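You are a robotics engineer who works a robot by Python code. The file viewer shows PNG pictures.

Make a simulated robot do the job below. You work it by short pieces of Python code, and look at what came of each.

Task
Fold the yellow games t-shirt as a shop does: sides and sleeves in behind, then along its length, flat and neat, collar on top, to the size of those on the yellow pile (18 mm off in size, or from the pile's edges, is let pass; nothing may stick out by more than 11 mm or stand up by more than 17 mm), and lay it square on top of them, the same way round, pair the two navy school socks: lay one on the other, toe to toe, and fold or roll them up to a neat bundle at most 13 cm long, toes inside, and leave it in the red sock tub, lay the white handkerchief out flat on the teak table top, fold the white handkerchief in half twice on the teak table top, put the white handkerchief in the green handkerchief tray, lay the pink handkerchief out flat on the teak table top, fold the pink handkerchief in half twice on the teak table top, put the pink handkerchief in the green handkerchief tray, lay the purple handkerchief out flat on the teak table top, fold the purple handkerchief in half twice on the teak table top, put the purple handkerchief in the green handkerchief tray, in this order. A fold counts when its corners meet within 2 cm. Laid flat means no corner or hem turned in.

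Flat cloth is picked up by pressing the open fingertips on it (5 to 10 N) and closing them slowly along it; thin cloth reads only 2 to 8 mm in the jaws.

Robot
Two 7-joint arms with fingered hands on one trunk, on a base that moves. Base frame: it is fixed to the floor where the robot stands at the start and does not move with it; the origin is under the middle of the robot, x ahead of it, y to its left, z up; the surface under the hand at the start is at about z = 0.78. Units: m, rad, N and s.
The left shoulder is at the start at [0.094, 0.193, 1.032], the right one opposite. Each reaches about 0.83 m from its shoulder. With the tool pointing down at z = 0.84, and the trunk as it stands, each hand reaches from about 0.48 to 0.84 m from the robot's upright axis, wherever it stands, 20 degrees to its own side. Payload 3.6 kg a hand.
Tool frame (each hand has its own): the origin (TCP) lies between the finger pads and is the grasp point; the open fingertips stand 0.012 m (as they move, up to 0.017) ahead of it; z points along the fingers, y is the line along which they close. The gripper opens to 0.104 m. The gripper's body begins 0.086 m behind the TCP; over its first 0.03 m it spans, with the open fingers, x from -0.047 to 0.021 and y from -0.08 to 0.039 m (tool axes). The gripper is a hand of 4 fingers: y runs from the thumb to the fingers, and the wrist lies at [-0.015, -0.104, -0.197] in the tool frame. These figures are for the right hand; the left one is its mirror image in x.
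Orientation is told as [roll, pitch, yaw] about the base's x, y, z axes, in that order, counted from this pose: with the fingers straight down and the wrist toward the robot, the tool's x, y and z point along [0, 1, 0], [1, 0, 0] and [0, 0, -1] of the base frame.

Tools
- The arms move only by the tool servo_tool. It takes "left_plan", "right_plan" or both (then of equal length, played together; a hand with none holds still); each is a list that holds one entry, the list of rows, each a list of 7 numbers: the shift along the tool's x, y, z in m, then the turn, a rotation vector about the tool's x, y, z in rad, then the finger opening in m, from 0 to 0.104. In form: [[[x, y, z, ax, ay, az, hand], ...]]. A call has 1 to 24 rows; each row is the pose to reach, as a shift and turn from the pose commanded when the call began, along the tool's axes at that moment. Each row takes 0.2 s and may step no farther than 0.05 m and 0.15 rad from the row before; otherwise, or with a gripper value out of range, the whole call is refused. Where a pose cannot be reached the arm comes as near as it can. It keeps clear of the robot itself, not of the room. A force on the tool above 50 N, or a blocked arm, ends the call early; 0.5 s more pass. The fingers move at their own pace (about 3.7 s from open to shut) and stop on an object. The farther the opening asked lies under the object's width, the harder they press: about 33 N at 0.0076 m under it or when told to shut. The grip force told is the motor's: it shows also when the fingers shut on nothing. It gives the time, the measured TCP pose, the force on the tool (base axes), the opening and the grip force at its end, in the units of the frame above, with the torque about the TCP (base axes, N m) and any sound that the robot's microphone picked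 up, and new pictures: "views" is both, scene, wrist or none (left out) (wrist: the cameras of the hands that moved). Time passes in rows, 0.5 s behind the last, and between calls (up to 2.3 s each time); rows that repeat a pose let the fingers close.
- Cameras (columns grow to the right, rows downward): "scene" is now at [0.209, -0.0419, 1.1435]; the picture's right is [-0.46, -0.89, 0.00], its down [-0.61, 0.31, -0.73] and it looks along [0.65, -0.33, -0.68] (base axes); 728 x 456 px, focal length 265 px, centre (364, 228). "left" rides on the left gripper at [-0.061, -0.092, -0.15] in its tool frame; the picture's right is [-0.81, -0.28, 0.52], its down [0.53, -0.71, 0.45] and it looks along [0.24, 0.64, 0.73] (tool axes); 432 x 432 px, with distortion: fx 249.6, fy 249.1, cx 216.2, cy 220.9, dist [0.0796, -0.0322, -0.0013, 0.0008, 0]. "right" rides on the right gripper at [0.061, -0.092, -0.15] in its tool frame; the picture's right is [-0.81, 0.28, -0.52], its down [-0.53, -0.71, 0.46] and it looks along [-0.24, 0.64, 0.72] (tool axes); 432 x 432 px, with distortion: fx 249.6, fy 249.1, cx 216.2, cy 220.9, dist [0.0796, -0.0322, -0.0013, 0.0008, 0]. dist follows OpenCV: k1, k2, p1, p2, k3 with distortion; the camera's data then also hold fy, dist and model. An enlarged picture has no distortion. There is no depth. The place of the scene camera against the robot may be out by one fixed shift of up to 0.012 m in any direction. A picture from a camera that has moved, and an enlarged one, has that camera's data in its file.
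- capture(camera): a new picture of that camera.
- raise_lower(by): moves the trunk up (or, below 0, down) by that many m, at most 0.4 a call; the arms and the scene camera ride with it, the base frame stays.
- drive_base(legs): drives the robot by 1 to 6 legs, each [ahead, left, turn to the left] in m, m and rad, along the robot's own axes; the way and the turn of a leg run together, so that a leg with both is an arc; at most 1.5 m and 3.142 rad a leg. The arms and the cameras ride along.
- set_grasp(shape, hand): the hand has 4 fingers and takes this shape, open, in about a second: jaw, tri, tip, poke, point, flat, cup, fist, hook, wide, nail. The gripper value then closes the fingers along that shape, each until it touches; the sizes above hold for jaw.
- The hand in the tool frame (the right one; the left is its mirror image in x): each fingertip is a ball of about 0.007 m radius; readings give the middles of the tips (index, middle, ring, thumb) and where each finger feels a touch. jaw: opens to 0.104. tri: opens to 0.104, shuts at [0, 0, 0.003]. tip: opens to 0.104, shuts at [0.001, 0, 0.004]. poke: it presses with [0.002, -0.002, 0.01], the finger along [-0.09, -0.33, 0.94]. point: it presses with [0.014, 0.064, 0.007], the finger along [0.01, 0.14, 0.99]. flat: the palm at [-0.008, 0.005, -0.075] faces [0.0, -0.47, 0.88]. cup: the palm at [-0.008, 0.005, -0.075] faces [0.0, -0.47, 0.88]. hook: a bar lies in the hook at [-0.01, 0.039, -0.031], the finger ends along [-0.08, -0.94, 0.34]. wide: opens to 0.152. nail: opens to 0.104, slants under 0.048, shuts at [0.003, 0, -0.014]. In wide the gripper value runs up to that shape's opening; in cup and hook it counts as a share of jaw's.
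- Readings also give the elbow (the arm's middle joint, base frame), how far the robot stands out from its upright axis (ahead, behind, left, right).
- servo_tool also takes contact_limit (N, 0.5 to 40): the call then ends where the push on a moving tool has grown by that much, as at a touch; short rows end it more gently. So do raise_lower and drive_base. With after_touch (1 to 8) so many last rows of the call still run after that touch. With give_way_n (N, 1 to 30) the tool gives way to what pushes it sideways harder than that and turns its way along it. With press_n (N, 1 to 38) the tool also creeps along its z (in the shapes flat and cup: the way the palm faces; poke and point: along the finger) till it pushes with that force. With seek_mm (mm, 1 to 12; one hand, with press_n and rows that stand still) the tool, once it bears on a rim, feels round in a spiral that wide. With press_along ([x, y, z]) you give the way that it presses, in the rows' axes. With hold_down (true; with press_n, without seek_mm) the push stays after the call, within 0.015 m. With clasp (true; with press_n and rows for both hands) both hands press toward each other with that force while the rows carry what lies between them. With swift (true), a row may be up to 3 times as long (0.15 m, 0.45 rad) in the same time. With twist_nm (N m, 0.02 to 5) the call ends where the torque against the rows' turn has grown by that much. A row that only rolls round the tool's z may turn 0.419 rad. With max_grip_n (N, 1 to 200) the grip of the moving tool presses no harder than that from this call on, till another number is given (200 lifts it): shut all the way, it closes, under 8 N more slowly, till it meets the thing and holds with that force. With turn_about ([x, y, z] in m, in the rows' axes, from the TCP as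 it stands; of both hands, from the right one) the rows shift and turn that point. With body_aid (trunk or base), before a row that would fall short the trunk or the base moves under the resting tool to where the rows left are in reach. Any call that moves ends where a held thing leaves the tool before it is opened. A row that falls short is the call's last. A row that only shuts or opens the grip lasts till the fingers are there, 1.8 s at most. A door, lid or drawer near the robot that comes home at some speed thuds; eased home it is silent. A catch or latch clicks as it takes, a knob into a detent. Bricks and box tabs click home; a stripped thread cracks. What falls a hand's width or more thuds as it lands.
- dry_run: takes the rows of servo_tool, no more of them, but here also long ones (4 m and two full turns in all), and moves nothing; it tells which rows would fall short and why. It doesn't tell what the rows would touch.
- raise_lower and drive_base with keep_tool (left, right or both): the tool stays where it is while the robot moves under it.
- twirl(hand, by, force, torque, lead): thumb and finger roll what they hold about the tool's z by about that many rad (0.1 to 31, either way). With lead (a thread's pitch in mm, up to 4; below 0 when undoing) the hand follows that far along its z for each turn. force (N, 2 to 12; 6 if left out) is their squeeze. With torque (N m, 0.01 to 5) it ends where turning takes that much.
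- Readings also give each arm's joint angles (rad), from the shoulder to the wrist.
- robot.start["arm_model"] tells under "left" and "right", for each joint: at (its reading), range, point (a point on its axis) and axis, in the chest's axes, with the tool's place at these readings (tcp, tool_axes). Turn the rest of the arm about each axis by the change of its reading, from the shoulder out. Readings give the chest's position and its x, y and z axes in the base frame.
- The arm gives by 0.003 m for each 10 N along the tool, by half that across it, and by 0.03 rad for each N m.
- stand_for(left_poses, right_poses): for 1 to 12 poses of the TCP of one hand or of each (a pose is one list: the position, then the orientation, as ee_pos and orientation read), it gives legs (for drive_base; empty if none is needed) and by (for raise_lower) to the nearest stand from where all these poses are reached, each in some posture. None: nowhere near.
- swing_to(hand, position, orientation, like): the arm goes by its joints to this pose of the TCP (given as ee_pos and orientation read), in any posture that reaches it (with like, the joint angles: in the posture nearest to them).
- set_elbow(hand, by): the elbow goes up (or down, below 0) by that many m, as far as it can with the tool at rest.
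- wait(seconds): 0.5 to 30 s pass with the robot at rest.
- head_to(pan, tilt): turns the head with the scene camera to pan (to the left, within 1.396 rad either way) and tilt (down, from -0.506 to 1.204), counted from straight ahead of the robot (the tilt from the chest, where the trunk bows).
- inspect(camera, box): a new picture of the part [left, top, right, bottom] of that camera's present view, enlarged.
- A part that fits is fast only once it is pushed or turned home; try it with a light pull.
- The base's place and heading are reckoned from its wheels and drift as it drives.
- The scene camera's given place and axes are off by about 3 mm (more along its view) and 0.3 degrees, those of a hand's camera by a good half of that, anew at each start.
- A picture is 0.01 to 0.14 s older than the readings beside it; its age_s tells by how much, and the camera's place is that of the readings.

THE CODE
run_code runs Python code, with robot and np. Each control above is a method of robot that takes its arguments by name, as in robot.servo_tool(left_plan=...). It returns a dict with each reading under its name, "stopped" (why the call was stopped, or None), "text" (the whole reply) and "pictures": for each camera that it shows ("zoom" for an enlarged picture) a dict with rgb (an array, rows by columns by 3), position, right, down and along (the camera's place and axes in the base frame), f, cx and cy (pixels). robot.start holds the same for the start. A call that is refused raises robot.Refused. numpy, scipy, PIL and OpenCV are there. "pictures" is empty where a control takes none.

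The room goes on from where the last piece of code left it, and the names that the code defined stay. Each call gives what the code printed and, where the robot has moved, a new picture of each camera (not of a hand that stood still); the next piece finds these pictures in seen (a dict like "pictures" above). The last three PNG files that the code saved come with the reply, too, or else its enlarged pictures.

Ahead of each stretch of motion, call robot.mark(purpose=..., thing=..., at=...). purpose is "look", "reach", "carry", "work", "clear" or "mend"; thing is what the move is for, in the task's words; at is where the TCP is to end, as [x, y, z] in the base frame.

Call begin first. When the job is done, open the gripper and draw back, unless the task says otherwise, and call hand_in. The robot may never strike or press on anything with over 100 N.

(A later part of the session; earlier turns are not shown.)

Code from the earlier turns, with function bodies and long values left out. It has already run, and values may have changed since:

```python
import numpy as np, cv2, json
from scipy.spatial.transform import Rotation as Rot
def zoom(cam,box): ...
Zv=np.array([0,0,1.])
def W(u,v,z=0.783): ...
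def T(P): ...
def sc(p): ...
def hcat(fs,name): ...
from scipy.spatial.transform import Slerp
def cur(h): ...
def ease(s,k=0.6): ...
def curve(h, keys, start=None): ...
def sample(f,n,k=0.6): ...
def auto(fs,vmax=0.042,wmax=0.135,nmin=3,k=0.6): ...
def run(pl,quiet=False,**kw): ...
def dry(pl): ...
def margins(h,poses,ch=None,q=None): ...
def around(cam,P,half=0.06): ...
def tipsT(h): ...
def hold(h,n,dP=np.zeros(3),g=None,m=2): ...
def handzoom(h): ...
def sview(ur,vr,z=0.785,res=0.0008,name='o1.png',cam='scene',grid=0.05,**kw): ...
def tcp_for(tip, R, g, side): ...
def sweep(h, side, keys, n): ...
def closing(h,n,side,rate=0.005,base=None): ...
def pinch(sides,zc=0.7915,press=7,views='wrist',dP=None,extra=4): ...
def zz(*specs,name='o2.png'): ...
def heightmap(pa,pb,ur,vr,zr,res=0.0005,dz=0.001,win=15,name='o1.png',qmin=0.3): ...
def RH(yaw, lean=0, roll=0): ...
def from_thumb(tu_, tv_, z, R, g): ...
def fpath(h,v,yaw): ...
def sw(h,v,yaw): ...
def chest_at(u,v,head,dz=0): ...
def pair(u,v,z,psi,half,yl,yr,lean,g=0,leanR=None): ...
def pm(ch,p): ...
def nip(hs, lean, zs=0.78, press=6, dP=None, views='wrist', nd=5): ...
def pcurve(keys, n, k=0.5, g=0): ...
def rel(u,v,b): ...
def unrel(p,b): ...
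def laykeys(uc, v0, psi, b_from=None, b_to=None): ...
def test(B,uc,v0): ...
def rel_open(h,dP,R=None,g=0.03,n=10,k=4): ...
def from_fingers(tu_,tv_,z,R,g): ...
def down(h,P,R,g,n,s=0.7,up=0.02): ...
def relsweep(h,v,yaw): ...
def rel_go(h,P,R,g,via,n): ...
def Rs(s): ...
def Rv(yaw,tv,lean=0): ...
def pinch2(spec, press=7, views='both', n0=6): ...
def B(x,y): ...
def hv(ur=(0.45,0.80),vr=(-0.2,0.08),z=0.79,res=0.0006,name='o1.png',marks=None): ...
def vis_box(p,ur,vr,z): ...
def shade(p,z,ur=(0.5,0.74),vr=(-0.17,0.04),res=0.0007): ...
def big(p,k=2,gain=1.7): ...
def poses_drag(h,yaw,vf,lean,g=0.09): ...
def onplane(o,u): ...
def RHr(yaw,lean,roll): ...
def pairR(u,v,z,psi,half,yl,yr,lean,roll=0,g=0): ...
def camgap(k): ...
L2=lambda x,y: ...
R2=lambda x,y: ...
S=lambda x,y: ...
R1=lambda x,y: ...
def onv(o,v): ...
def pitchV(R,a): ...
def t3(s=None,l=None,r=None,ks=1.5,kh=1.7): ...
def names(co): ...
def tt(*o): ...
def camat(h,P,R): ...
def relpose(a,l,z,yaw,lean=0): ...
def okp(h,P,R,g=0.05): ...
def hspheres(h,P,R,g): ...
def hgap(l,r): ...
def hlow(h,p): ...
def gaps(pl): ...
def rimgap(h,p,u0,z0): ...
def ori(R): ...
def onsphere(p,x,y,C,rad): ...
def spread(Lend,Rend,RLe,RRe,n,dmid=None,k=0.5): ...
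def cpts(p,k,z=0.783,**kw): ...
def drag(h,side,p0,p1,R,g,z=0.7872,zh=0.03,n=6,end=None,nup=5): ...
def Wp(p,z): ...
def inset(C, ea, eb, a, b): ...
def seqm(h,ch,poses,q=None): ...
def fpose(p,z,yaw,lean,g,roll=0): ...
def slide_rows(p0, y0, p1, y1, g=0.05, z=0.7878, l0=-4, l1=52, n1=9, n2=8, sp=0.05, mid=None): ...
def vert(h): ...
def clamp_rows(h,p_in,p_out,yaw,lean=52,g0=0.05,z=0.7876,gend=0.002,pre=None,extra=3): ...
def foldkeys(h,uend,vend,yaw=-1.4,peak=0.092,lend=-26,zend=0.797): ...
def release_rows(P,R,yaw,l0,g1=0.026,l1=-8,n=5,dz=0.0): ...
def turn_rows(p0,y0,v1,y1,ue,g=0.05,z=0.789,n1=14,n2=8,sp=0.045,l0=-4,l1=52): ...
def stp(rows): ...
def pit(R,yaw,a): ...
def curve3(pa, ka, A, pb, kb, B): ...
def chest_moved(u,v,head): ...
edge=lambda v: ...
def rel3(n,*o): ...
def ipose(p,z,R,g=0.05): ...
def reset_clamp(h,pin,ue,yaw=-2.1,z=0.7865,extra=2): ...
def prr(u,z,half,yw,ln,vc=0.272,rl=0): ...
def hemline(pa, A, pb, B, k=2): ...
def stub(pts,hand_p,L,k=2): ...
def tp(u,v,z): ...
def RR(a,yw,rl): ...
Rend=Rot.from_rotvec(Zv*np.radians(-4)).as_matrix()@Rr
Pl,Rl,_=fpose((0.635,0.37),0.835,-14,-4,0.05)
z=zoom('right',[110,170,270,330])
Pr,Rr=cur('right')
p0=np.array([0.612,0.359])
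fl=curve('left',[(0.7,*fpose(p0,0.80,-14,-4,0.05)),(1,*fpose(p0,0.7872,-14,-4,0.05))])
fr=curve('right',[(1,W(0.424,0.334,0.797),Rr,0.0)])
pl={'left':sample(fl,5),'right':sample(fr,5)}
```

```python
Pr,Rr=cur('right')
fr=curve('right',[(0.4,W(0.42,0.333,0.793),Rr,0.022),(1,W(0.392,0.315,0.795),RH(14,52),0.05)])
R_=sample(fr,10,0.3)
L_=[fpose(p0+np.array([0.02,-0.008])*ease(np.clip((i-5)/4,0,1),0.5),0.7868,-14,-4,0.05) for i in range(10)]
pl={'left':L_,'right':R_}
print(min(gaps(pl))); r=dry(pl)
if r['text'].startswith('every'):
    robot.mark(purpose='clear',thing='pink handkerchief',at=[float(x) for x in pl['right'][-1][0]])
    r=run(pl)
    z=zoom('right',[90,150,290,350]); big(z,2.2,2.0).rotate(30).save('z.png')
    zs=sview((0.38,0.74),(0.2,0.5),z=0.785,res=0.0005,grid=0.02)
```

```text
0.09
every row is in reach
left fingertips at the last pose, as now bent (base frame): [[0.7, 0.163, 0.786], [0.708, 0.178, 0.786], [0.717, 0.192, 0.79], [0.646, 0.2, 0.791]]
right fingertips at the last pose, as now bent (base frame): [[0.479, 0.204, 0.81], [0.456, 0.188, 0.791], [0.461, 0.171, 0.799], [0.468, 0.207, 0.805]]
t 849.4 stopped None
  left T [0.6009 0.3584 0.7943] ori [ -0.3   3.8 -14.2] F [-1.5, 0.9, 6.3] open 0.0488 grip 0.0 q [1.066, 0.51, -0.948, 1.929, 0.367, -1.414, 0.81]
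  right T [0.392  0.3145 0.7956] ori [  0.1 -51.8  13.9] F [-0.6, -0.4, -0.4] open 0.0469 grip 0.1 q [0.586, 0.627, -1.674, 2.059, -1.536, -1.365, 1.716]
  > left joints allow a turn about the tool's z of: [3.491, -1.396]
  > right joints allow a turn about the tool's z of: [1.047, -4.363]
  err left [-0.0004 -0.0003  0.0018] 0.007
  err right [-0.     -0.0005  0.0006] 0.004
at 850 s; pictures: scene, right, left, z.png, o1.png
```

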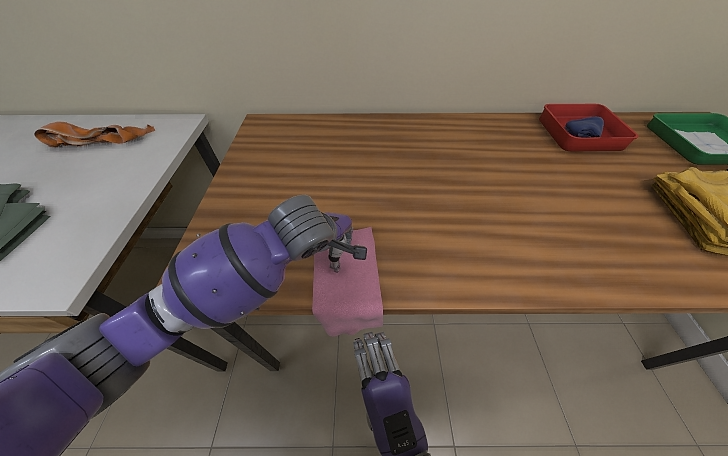

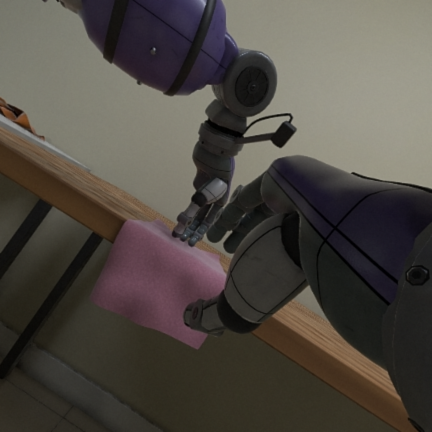

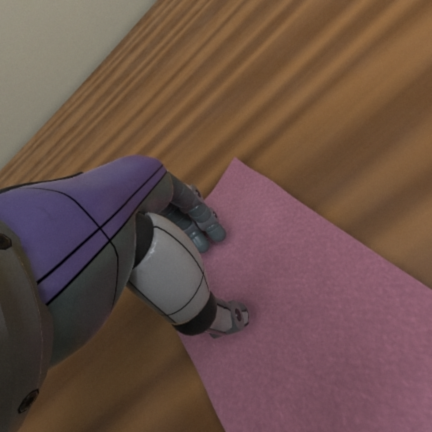

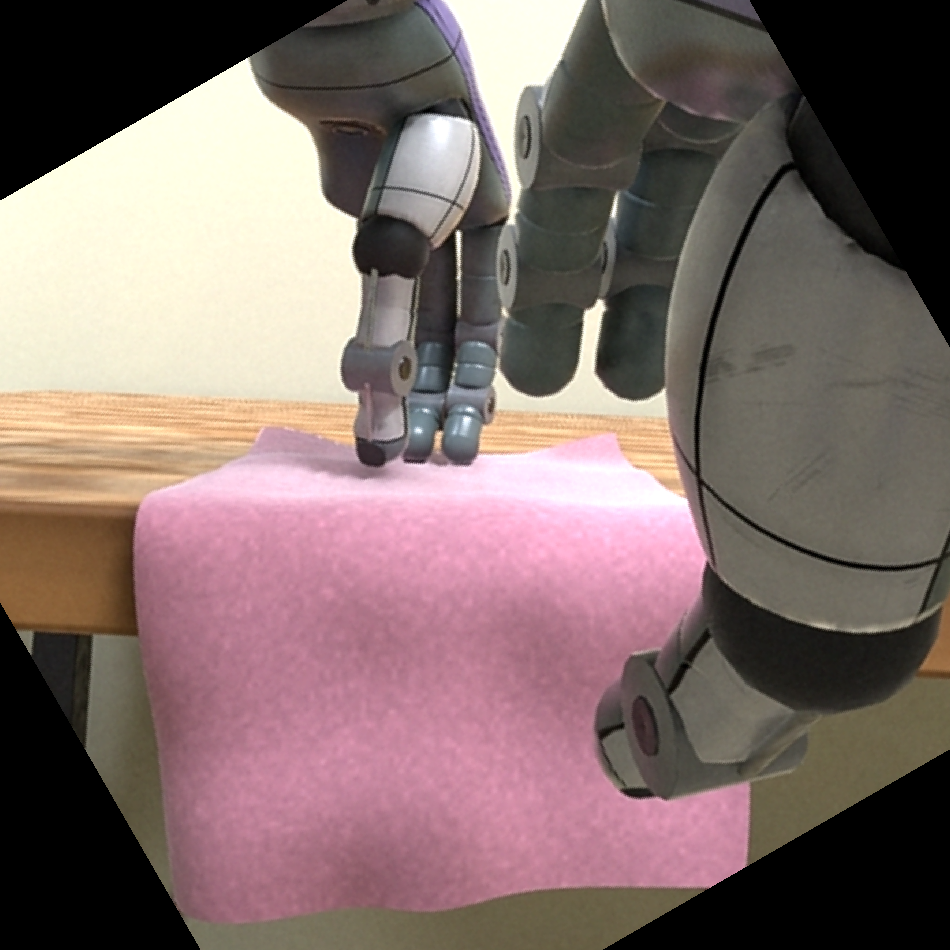

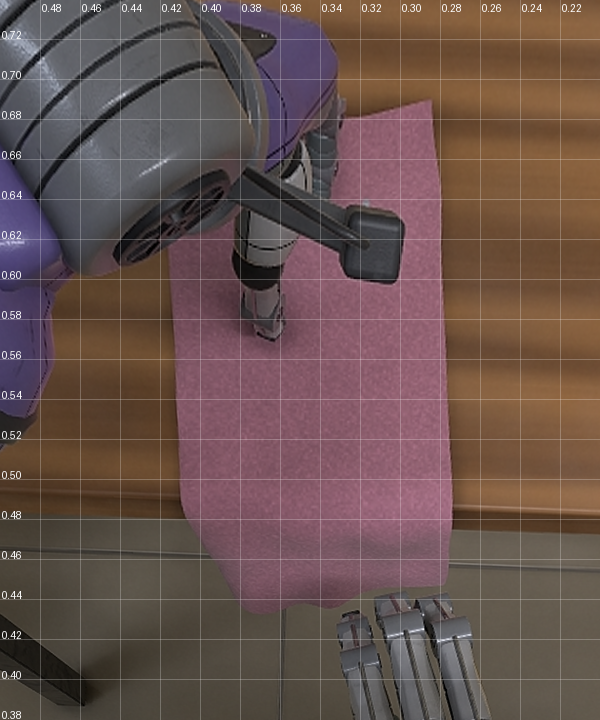

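```python
p1=p0+[0.02,-0.008]; p2=p1+[0.066,-0.019]
L_=[fpose(p1+(p2-p1)*ease((i+1)/8,0.5),0.7874,-14-5*ease((i+1)/8,0.5),-4,0.05) for i in range(8)]
robot.mark(purpose='mend',thing='pink handkerchief',at=[float(x) for x in L_[-1][0]])
r=run({'left':L_})
z=zoom('right',[90,150,290,350]); big(z,2.2,2.0).rotate(30).save('z.png')
zs=sview((0.42,0.80),(0.2,0.5),z=0.785,res=0.0005,grid=0.02)
```

```text
t 852.4 stopped None
  left T [0.6677 0.3429 0.7943] ori [  0.3   4.  -18.7] F [-0.9, 0.7, 5.6] open 0.0497 grip 0.1 q [1.211, 0.407, -0.956, 1.632, 0.475, -1.288, 0.634]
  right T [0.3918 0.3149 0.7958] ori [  0.1 -51.9  13.8] F [-0.4, -0.2, -0.7] open 0.047 grip 0.1 q [0.586, 0.627, -1.674, 2.058, -1.538, -1.367, 1.716]
  > left joints allow a turn about the tool's z of: [1.745, -1.92]
  err left [-0.0004  0.0006  0.0012] 0.007
at 853 s; pictures: scene, left, z.png, o1.png
```

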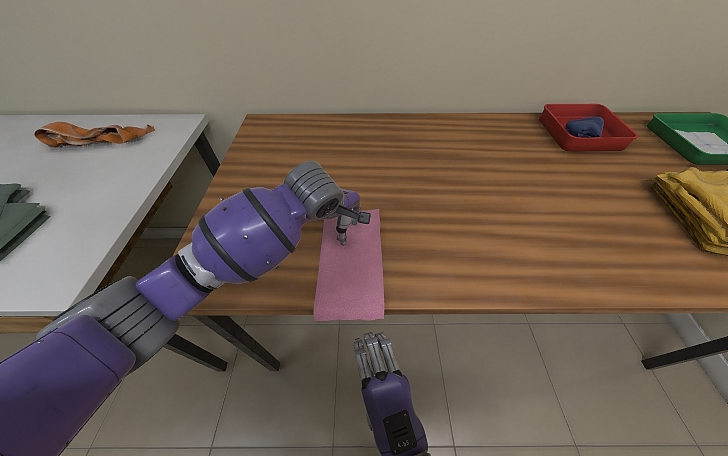

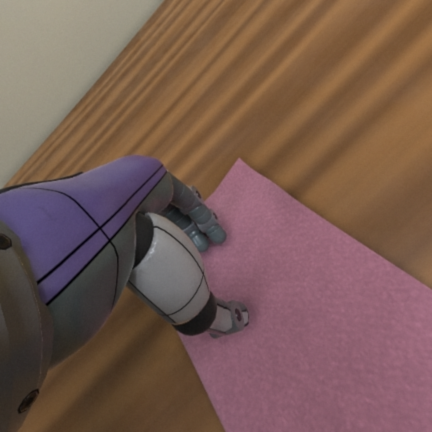

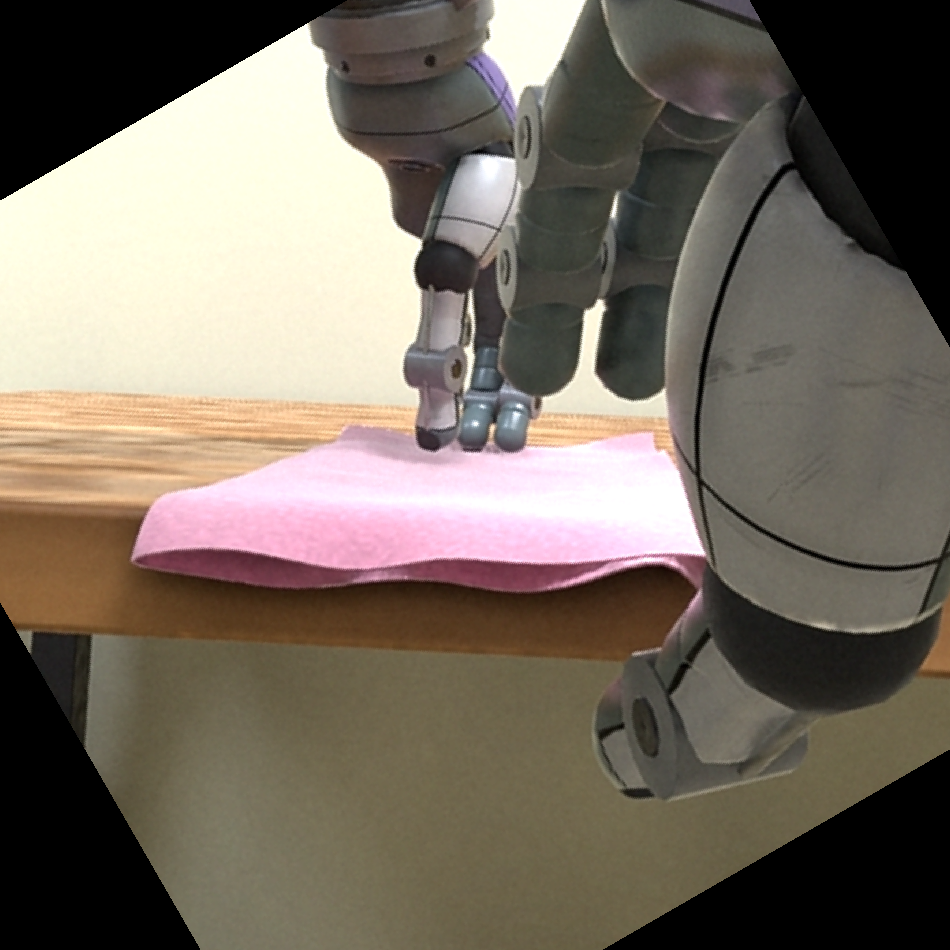

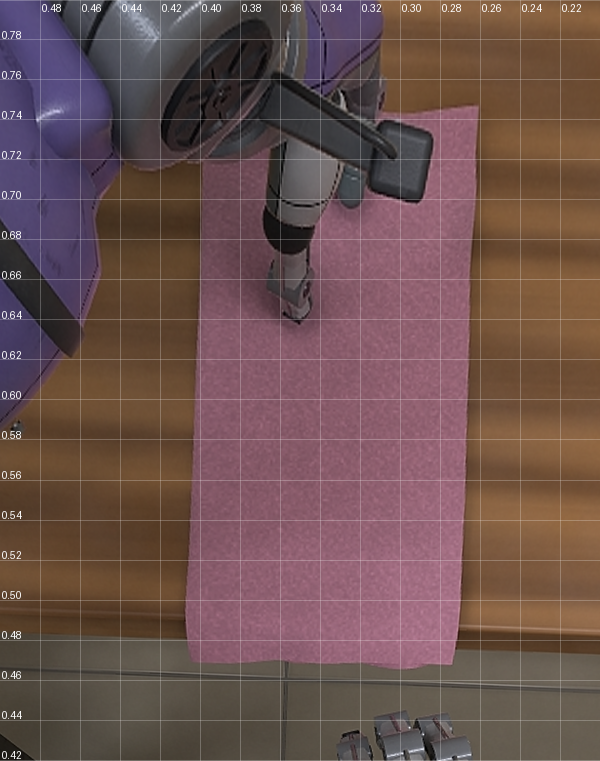

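```python
za=sc(zoom('scene',[305,290,395,346])); big(za,1.6,1.3).save('a.png')
zb=zoom('right',[170,240,260,330]); big(zb,2,2.0).save('b.png')
zc=zoom('right',[90,190,210,310]); big(zc,2,1.8).save('c.png')
print(za['rgb'].shape)
```

```text
(456, 728, 3)
at 853 s; pictures: a.png, b.png, c.png
```

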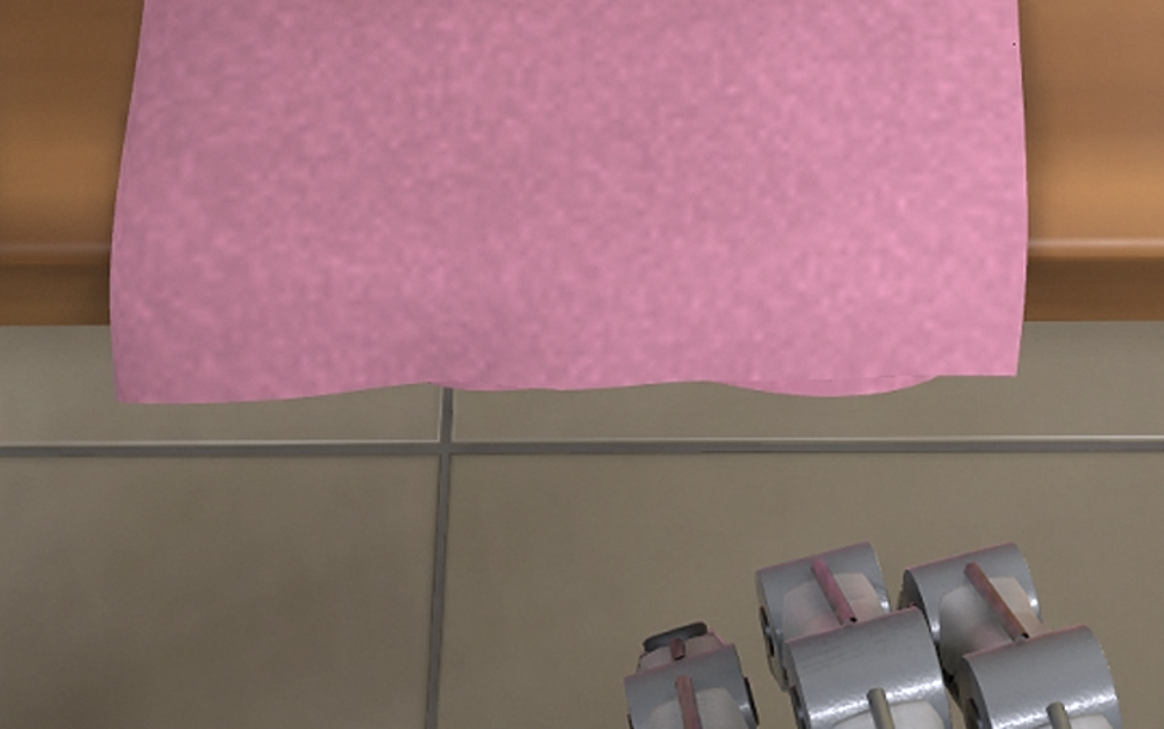

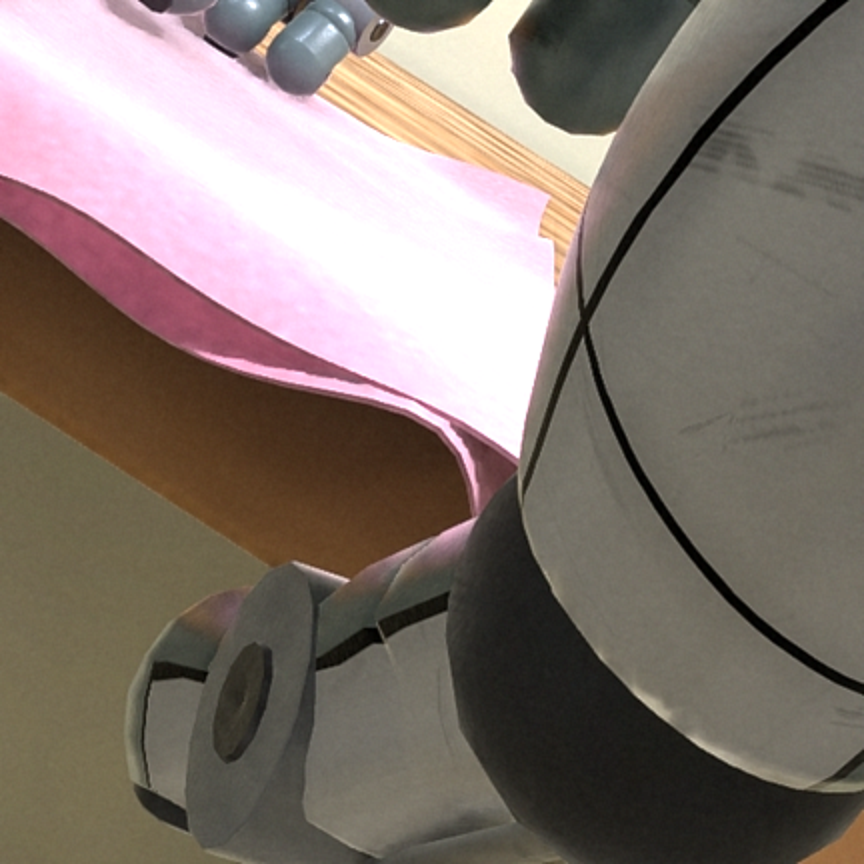

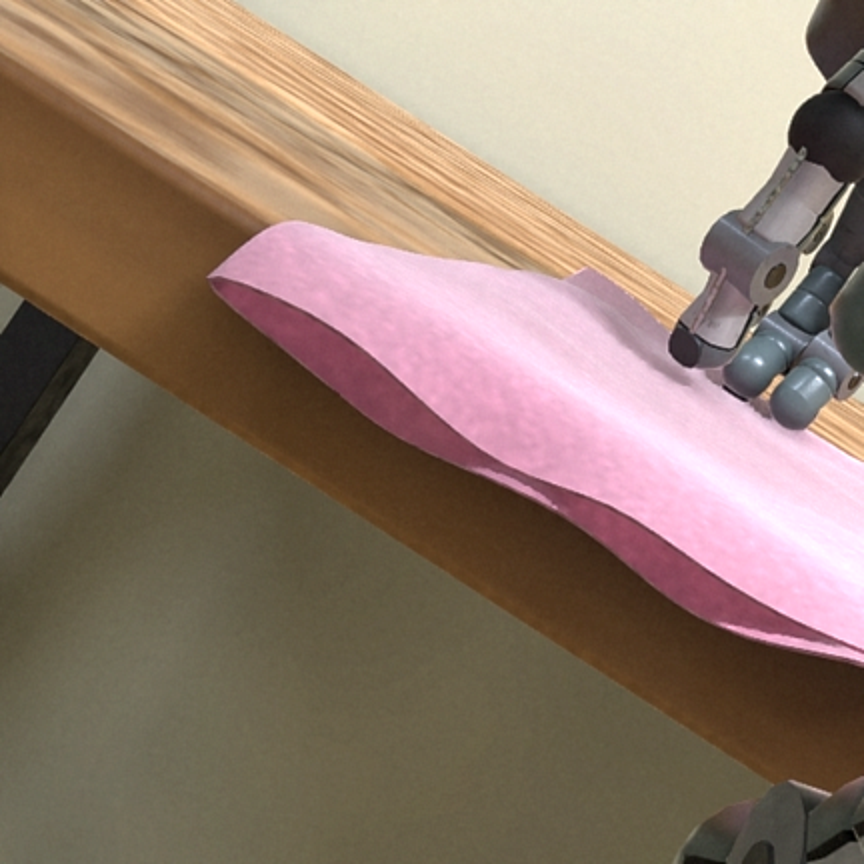

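```python
LN=56; YL,YR=-2.1-30,-2.1+30
vL,vR=0.407-0.025,0.273+0.025
p3=p2+[0.017,-0.001]
pre=[fpose(p2+(p3-p2)*k,0.7874,-19,-4,0.05) for k in (0.3,0.8,1.0)]
hL=(edge(vL)+0.011,vL); hR=(edge(vR)+0.011,vR)
fl=curve('left',[(0.12,*fpose(p3+[-0.006,0.003],0.812,-20,-2,0.05)),(0.5,*fpose((0.56,0.385),0.86,-28,32,0.05)),(0.75,*fpose((0.482,0.394),0.84,YL,52,0.05)),(0.9,*fpose((0.485,0.39),0.806,YL,LN,0.05)),(1,*fpose(hL,0.797,YL,LN,0.05))],start=pre[-1])
L_=pre+sample(fl,16,0.5)
fr=curve('right',[(0.35,cur('right')[0]+W(0,-0.012,0)-W(0,0,0),RH(16,52),0.05),(0.8,*fpose((0.47,0.288),0.803,YR,LN,0.05)),(1,*fpose(hR,0.797,YR,LN,0.05))])
R_=sample(fr,len(L_),0.5)
pl={'left':L_,'right':R_}
print(gaps(pl)); print(stp(L_),stp(R_)); print([hlow('left',p) for p in L_]); r=dry(pl)
print(margins('left',L_[::3]),margins('right',R_[::3]))
```

```text
[0.171, 0.179, 0.182, 0.184, 0.186, 0.182, 0.163, 0.136, 0.112, 0.109, 0.119, 0.11, 0.097, 0.089, 0.082, 0.075, 0.069, 0.063, 0.058]
(np.float64(0.039653063223711406), np.float64(0.12827724258682283)) (np.float64(0.012525914787370557), np.float64(0.032912373605949265))
[0.78, 0.78, 0.78, 0.788, 0.798, 0.807, 0.812, 0.816, 0.819, 0.82, 0.819, 0.812, 0.799, 0.785, 0.77, 0.752, 0.743, 0.738, 0.736]
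every row is in reach
left fingertips at the last pose, as now bent (base frame): [[0.582, 0.229, 0.797], [0.595, 0.24, 0.798], [0.606, 0.254, 0.801], [0.561, 0.261, 0.745]]
right fingertips at the last pose, as now bent (base frame): [[0.56, 0.159, 0.796], [0.564, 0.142, 0.796], [0.564, 0.125, 0.798], [0.525, 0.144, 0.743]]
[0.75, 0.77, 0.69, 0.22, 0.21, 0.51, 0.61] [0.45, 0.45, 0.43, 0.45, 0.53, 0.59, 0.62]
at 853 s; pictures: scene
```

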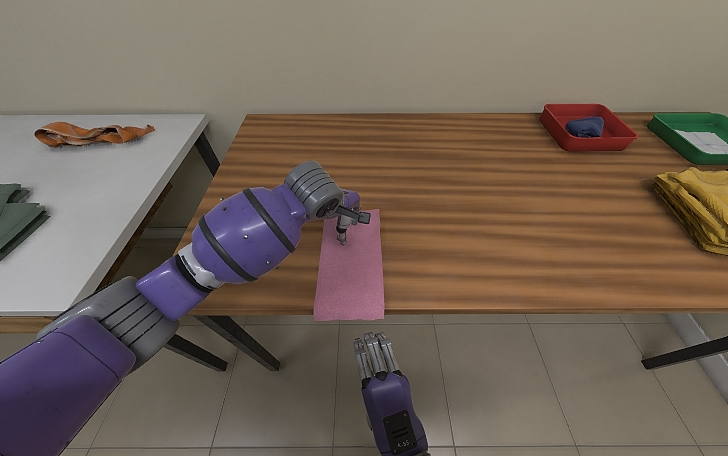

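```python
def fold2keys(P,R,uend,vend,yaw=-2.1,peak=0.092,aend=-80,zend=0.80):
    u0,v0,z0=T(P); L=uend-u0
    K=[(0.12,0.025,0.035,0.10),(0.3,0.22,0.078,0.40),(0.5,0.5,peak,0.70),(0.75,0.82,0.06,0.92),(1,1.0,zend-0.782,1.0)]
    return [(s,W(u0+L*a,v0+(vend-v0)*a,0.782+z),pit(R,yaw,aend*l),0.0) for s,a,z,l in K]
cL=fpose((edge(vL)-0.001,vL),0.7876,YL,LN,0.002); cR=fpose((edge(vR)-0.001,vR),0.7876,YR,LN,0.002)
tp={'left':sample(curve('left',fold2keys(cL[0],cL[1],0.724,T(cL[0])[1]-0.009),start=cL),18),'right':sample(curve('right',fold2keys(cR[0],cR[1],0.721,T(cR[0])[1]-0.009),start=cR),18)}
print(gaps(tp)); print(margins('left',tp['left'][::2]),margins('right',tp['right'][::2])); print(np.round(np.degrees(ori(tp['right'][-1][1])),1),[hlow(h,tp[h][-1]) for h in tp])
r=dry({h:pl[h][::2]+tp[h][::2] for h in pl})
```

```text
[0.058, 0.058, 0.059, 0.059, 0.059, 0.059, 0.059, 0.059, 0.059, 0.059, 0.059, 0.059, 0.059, 0.059, 0.059, 0.059, 0.059, 0.059]
[0.51, 0.37, 0.19, 0.21, 0.47, 0.81, 1.0, 0.92, 0.83] [0.53, 0.39, 0.21, 0.23, 0.49, 0.83, 0.9, 0.8, 0.71]
[31.5 19.4 -0.5] [0.773, 0.773]
every row is in reach
left fingertips at the last pose, as now bent (base frame): [[0.816, 0.147, 0.793], [0.823, 0.159, 0.784], [0.831, 0.174, 0.779], [0.769, 0.187, 0.812]]
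right fingertips at the last pose, as now bent (base frame): [[0.798, 0.089, 0.793], [0.795, 0.074, 0.785], [0.794, 0.058, 0.78], [0.736, 0.083, 0.812]]
at 853 s; pictures: scene
```

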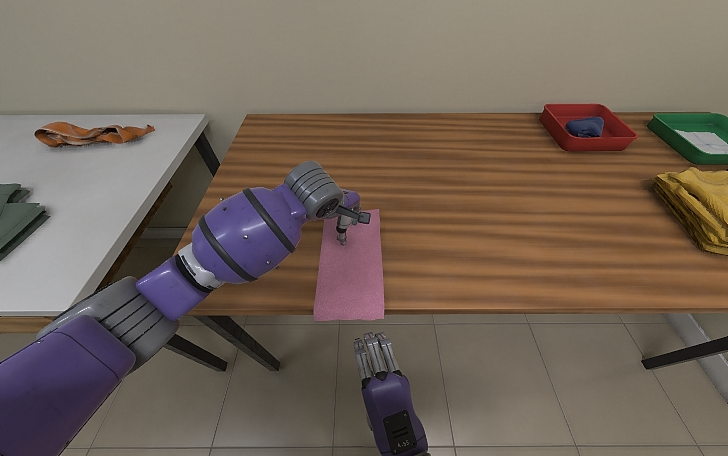

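```python
robot.mark(purpose='reach',thing='pink handkerchief',at=[float(x) for x in pl['right'][-1][0]])
r=run(pl)
print(np.round(tipsT('left'),4)); print(np.round(tipsT('right'),4))
zl=zoom('left',[150,200,310,360]); zr=zoom('right',[122,200,282,360])
big(zl,1.7,1.7).save('t0.png'); big(zr,1.7,1.9).save('t1.png'); hcat(['t0.png','t1.png'],'h.png')
zs=sview((0.42,0.80),(0.2,0.5),z=0.785,res=0.0005,grid=0.02)
```

```text
t 857.1 stopped None
  left T [0.4846 0.3939 0.7734] ori [ -0.4 -55.4 -31.8] F [0.0, 0.0, 0.1] open 0.0494 grip 0.1 q [-0.122, 0.176, -0.08, 1.918, -0.812, 0.492, 0.871]
  right T [0.4813 0.2883 0.7719] ori [  0.3 -55.7  27.7] F [-0.7, -0.5, -0.7] open 0.047 grip 0.1 q [0.862, 0.773, -1.67, 1.895, -1.564, -1.056, 2.128]
  > left joints allow a turn about the tool's z of: [3.316, -0.349]
  > right joints allow a turn about the tool's z of: [2.967, -1.396]
  err left [0.     0.0009 0.001 ] 0.011
  err right [ 0.0005  0.0001 -0.0005] 0.006
[[0.4999 0.3778 0.7978]
 [0.5088 0.3917 0.7975]
 [0.5156 0.4082 0.8   ]
 [0.4709 0.4028 0.7447]]
[[0.4979 0.3034 0.7962]
 [0.5055 0.2886 0.7952]
 [0.5092 0.2725 0.7988]
 [0.4671 0.2796 0.7428]]
at 857 s; pictures: scene, right, left, h.png, o1.png
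```

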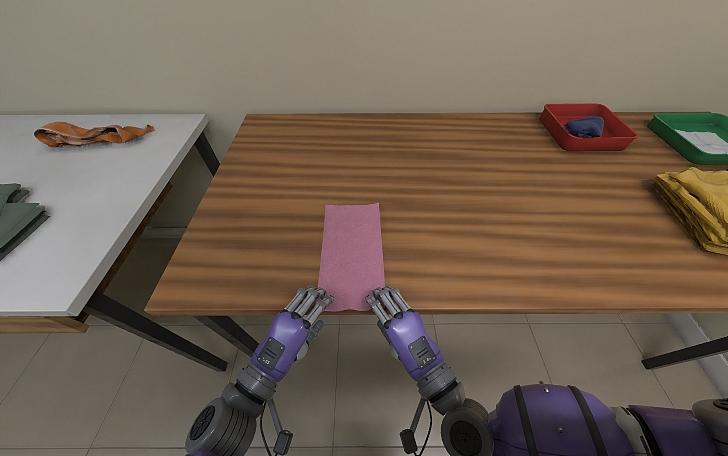

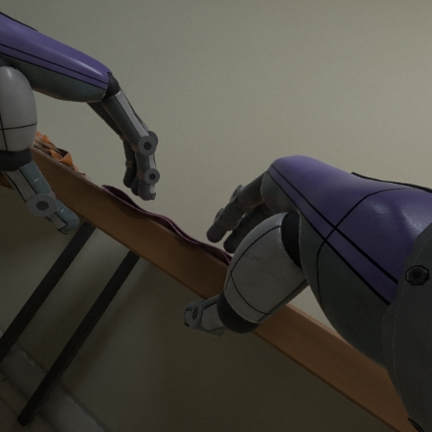

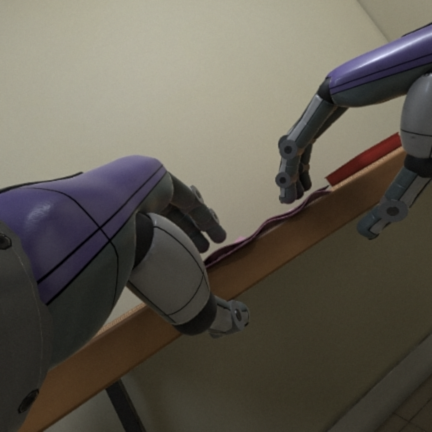

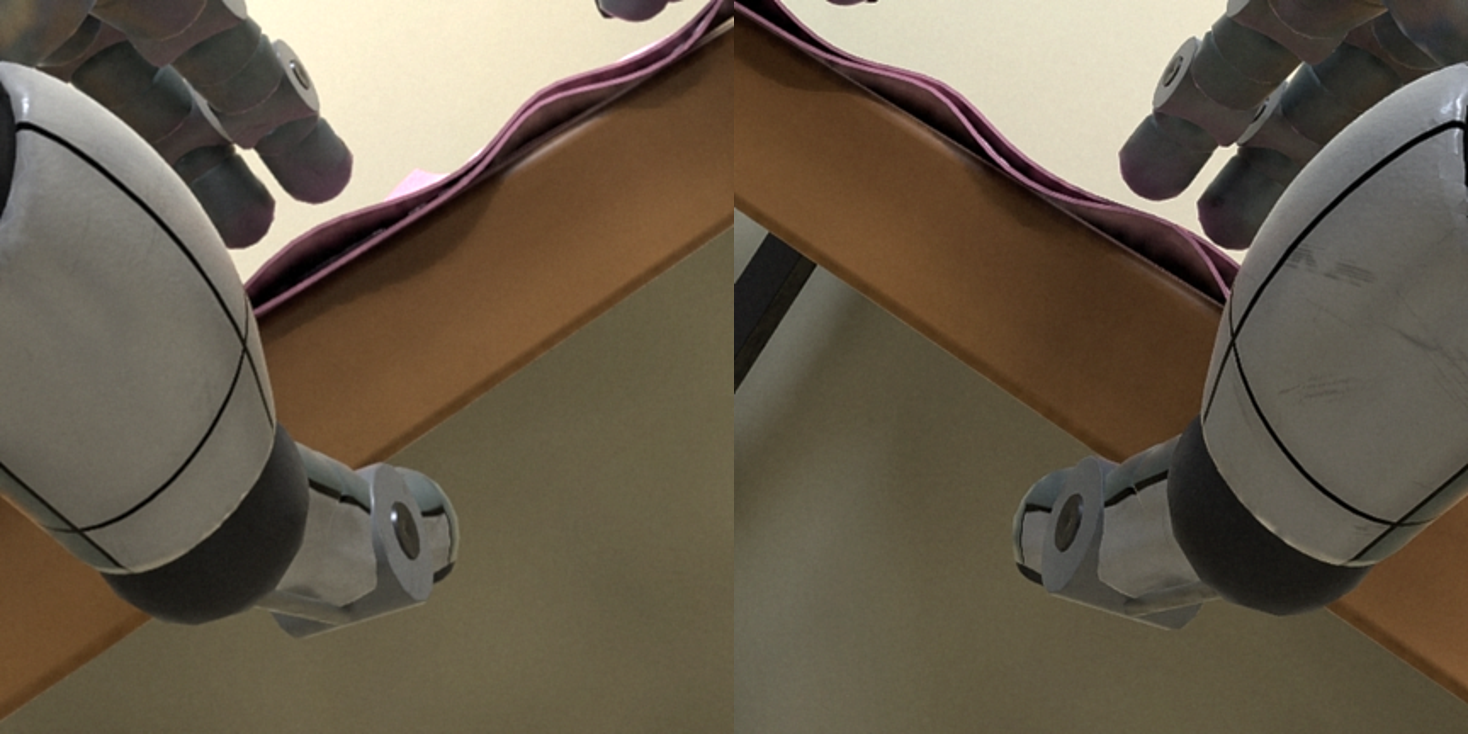

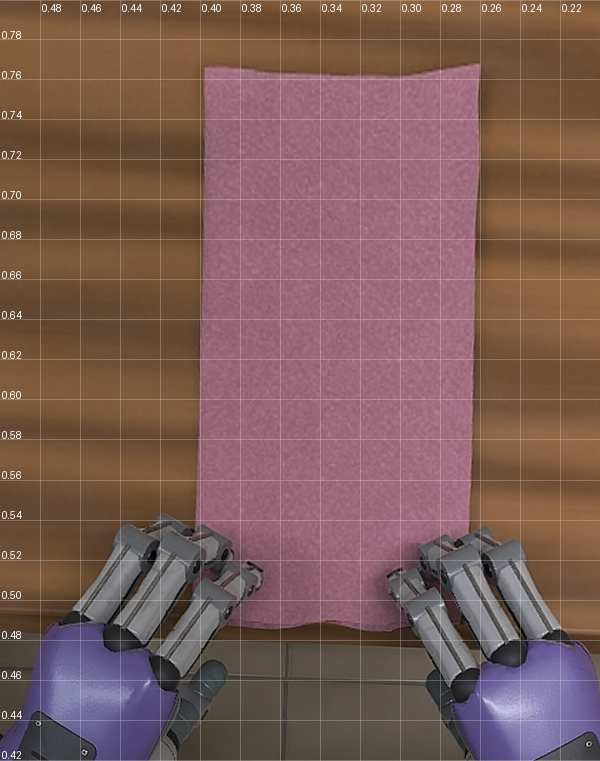

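```python
vL,vR=0.379,0.293
pl={}
for h,v,yw,z in(('left',vL,YL,0.7868),('right',vR,YR,0.7876)):
    pin=np.array([edge(v)+0.015,v]); pout=np.array([edge(v)-0.002,v])
    pre=[fpose(pin,0.793,yw,LN,0.05),fpose(pin,z,yw,LN,0.05)]
    pl[h]=clamp_rows(h,pin,pout,yw,lean=LN,z=z,pre=pre,extra=3)
robot.mark(purpose='reach',thing='pink handkerchief',at=[float(x) for x in pl['right'][-1][0]])
r=run(pl)
print(np.round(tipsT('left'),4)); print(np.round(tipsT('right'),4))
zl=zoom('left',[150,190,290,330]); zr=zoom('right',[142,190,282,330])
big(zl,1.7,1.9).save('t0.png'); big(zr,1.7,2.1).save('t1.png'); hcat(['t0.png','t1.png'],'h.png')
zl2=zoom('left',[260,130,400,270]); zr2=zoom('right',[40,130,180,270])
big(zr2,1.7,2.1).save('t0.png'); big(zl2,1.7,1.9).save('t1.png'); hcat(['t0.png','t1.png'],'h2.png')
zs=sview((0.42,0.80),(0.2,0.5),z=0.785,res=0.0005,grid=0.02)
```

```text
t 860.3 stopped None
  left T [0.4803 0.383  0.7846] ori [  0.6 -56.2 -32.8] F [-3.2, 1.8, 5.0] open 0.0 grip 24.6 q [-0.134, 0.195, -0.127, 1.957, -0.752, 0.449, 0.801]
  right T [0.4778 0.2898 0.7862] ori [ -0.1 -56.5  28. ] F [-2.6, 0.1, 9.1] open 0.0 grip 5.3 q [0.855, 0.789, -1.66, 1.943, -1.562, -1.056, 2.093]
  > left_touch: [-, -, -, [0.0045, -0.0099, 0.0114]]
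  > right_touch: [-, -, [-0.0268, -0.0051, 0.0043], [-0.0048, -0.0119, 0.012]]
  > left joints allow a turn about the tool's z of: [4.363, -0.349]
  > right joints allow a turn about the tool's z of: [2.967, -1.222]
  err left [-0.0025  0.0001  0.0025] 0.008
  err right [-0.0017  0.0002  0.0033] 0.009
[[0.4839 0.3738 0.7887]
 [0.4944 0.3886 0.7877]
 [0.4975 0.4049 0.7876]
 [0.4789 0.3832 0.7749]]
[[0.4801 0.2993 0.7868]
 [0.4901 0.2829 0.7865]
 [0.4908 0.2657 0.7864]
 [0.476  0.2897 0.7742]]
at 861 s; pictures: scene, right, left, h.png, h2.png, o1.png
```

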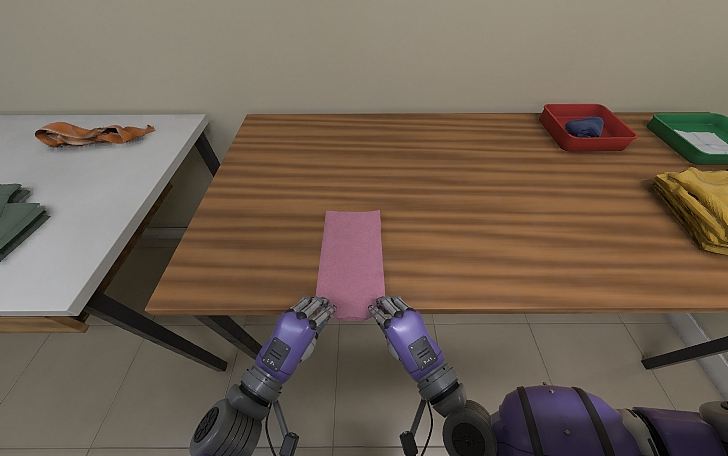

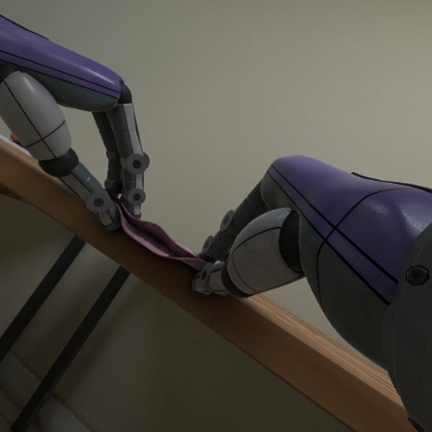

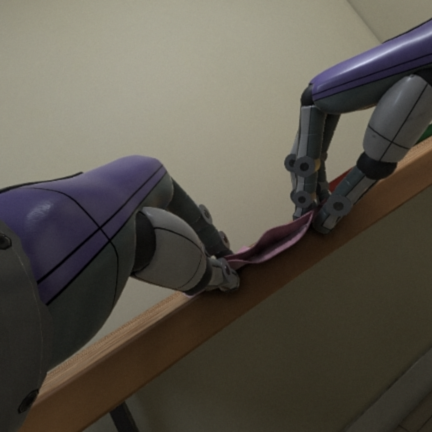

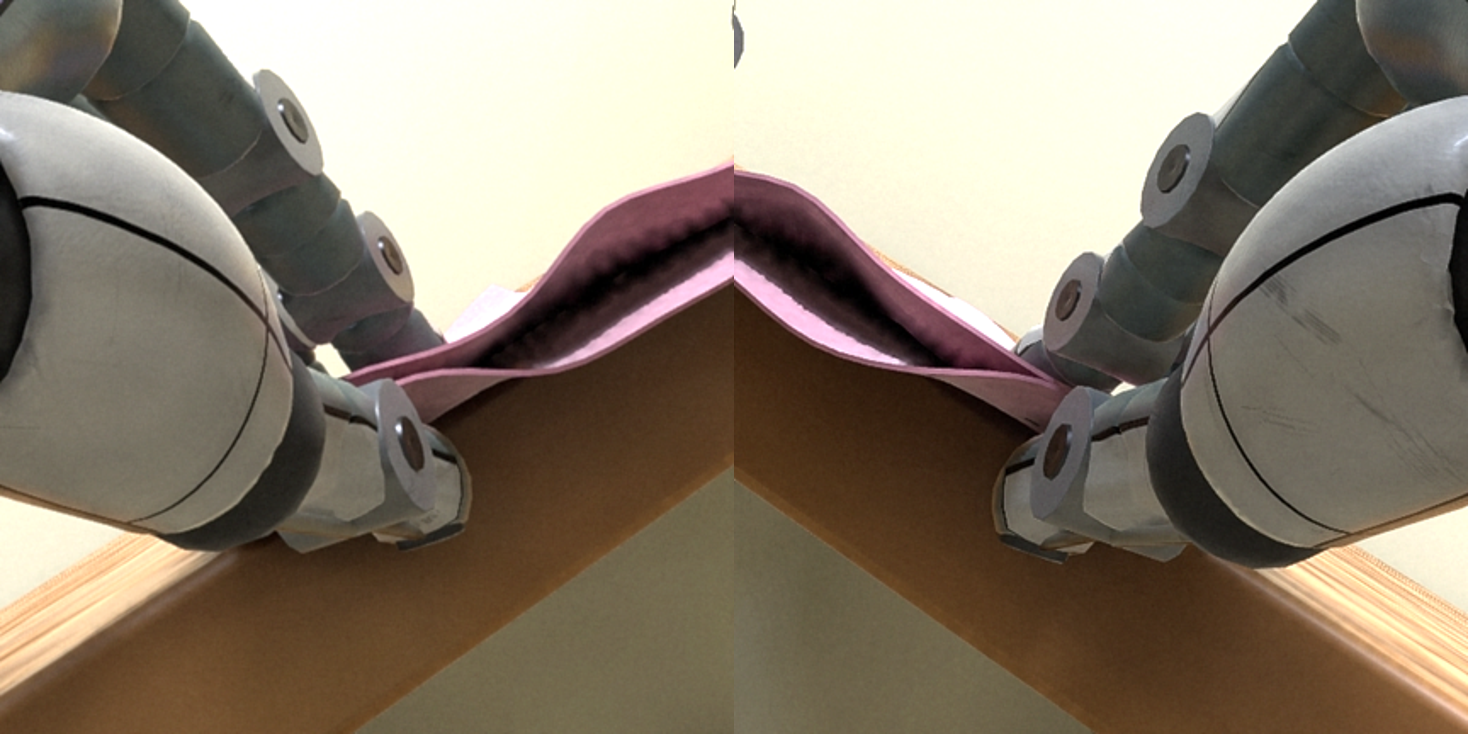

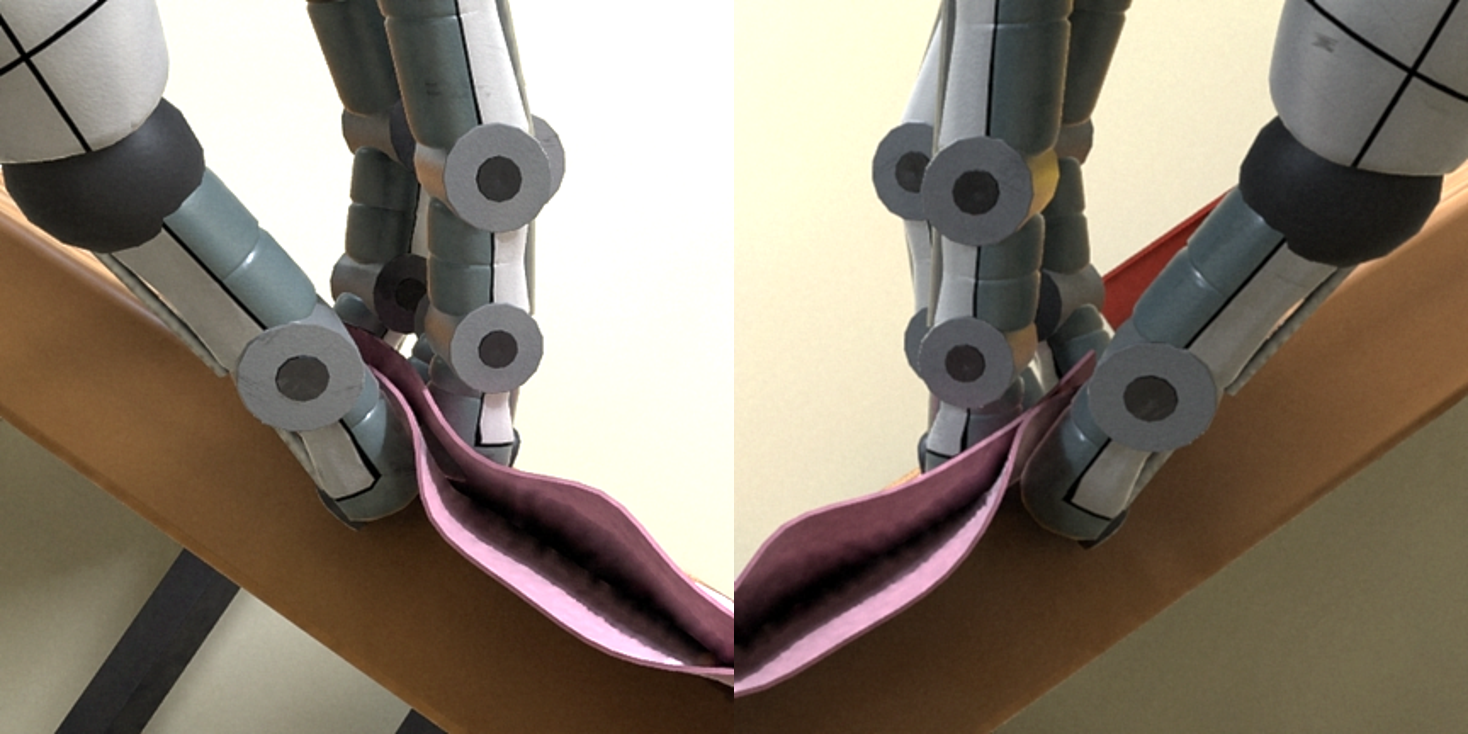

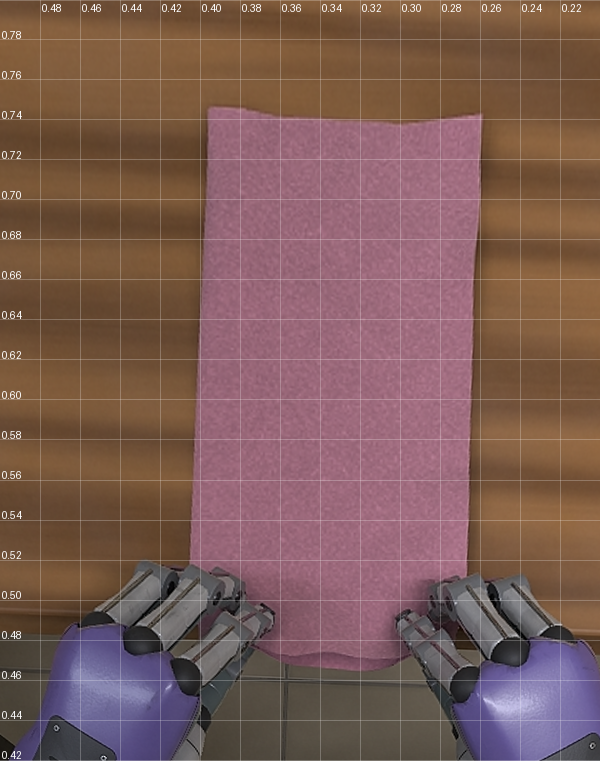

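```python
def fold2(h,uend,dv,yaw=-2.1,peak=0.088,aend=-80,zend=0.803,blend=0.4,back=0.003):
    P,R=cur(h); u0,v0,z0=T(P); L=uend-u0
    Re=pit(R,yaw,aend); Rn=RH(yaw+(8 if h=='right' else -8),LN+aend)
    Rb=Slerp([0,1],Rot.from_matrix([Re,Rn]))(blend).as_matrix(); D=Rot.from_matrix(Rb@Re.T).as_rotvec()
    K=[(0.05,-back/L,z0-0.782+0.006,0.0),(0.16,0.02,0.038,0.10),(0.33,0.22,0.076,0.40),(0.52,0.5,peak,0.70),(0.76,0.82,0.058,0.92),(1,1.0,zend-0.782,1.0)]
    return [(s,W(u0+L*a,v0+dv*max(a,0),0.782+z),Rot.from_rotvec(D*max(a,0)).as_matrix()@pit(R,yaw,aend*l),0.0) for s,a,z,l in K]
F2={h:curve(h,fold2(h,ue,-0.008)) for h,ue in(('left',0.705),('right',0.702))}
ss=[0.015,0.03,0.05]+list(np.linspace(0.05,0.80,15)[1:-1])+[0.785,0.80]
pl={h:[F2[h](s) for s in ss] for h in F2}
print(gaps(pl),hgap(F2['left'](1),F2['right'](1)),[hlow(h,F2[h](1)) for h in F2],stp(pl['left'])); print(np.round(np.degrees(ori(F2['right'](1)[1])),1))
r=dry(pl)
if r['text'].startswith('every') and min(gaps(pl))>0.012:
    robot.mark(purpose='work',thing='pink handkerchief',at=[float(x) for x in F2['right'](1)[0]])
    r=run(pl)
    print(np.round(tipsT('left'),4)); print(np.round(tipsT('right'),4))
    hv((0.52,0.80),(0.22,0.44),z=0.783,res=0.0005)
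```

```text
[0.06, 0.06, 0.06, 0.06, 0.06, 0.059, 0.059, 0.058, 0.057, 0.057, 0.056, 0.056, 0.056, 0.055, 0.055, 0.055, 0.056, 0.056] 0.045 [0.781, 0.781] (np.float64(0.020395419233629603), np.float64(0.13185899075619428))
[19.  21.5 -3.9]
every row is in reach
left fingertips at the last pose, as now bent (base frame): [[0.752, 0.172, 0.829], [0.758, 0.187, 0.822], [0.762, 0.204, 0.824], [0.743, 0.184, 0.83]]
right fingertips at the last pose, as now bent (base frame): [[0.726, 0.1, 0.828], [0.722, 0.082, 0.822], [0.717, 0.066, 0.824], [0.71, 0.095, 0.831]]
t 865.0 stopped None
  left T [0.6734 0.3771 0.8343] ori [-20.1  16.5 -17.4] F [-1.5, -3.6, 0.1] open 0.0 grip 33.0 q [1.395, 0.555, -0.972, 1.468, 1.1, -1.232, 0.592]
  right T [0.6708 0.2847 0.8349] ori [19.8 16.5 12.9] F [0.9, 3.4, -0.3] open 0.0 grip 32.7 q [1.763, 0.506, -1.562, 1.429, 1.314, -0.935, 0.845]
  > left joints allow a turn about the tool's z of: [1.222, -1.745]
  > right joints allow a turn about the tool's z of: [1.571, -1.222]
  err left [ 0.0004  0.001  -0.0001] 0.009
  err right [0.0007 0.0018 0.0005] 0.008
[[0.6777 0.3683 0.8298]
 [0.6781 0.3843 0.8222]
 [0.6733 0.4032 0.83  ]
 [0.6673 0.3768 0.8321]]
[[0.672  0.2939 0.8315]
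 [0.6728 0.2752 0.8245]
 [0.6699 0.2585 0.8301]
 [0.6657 0.2848 0.8318]]
at 865 s; pictures: scene, right, left, o1.png
```

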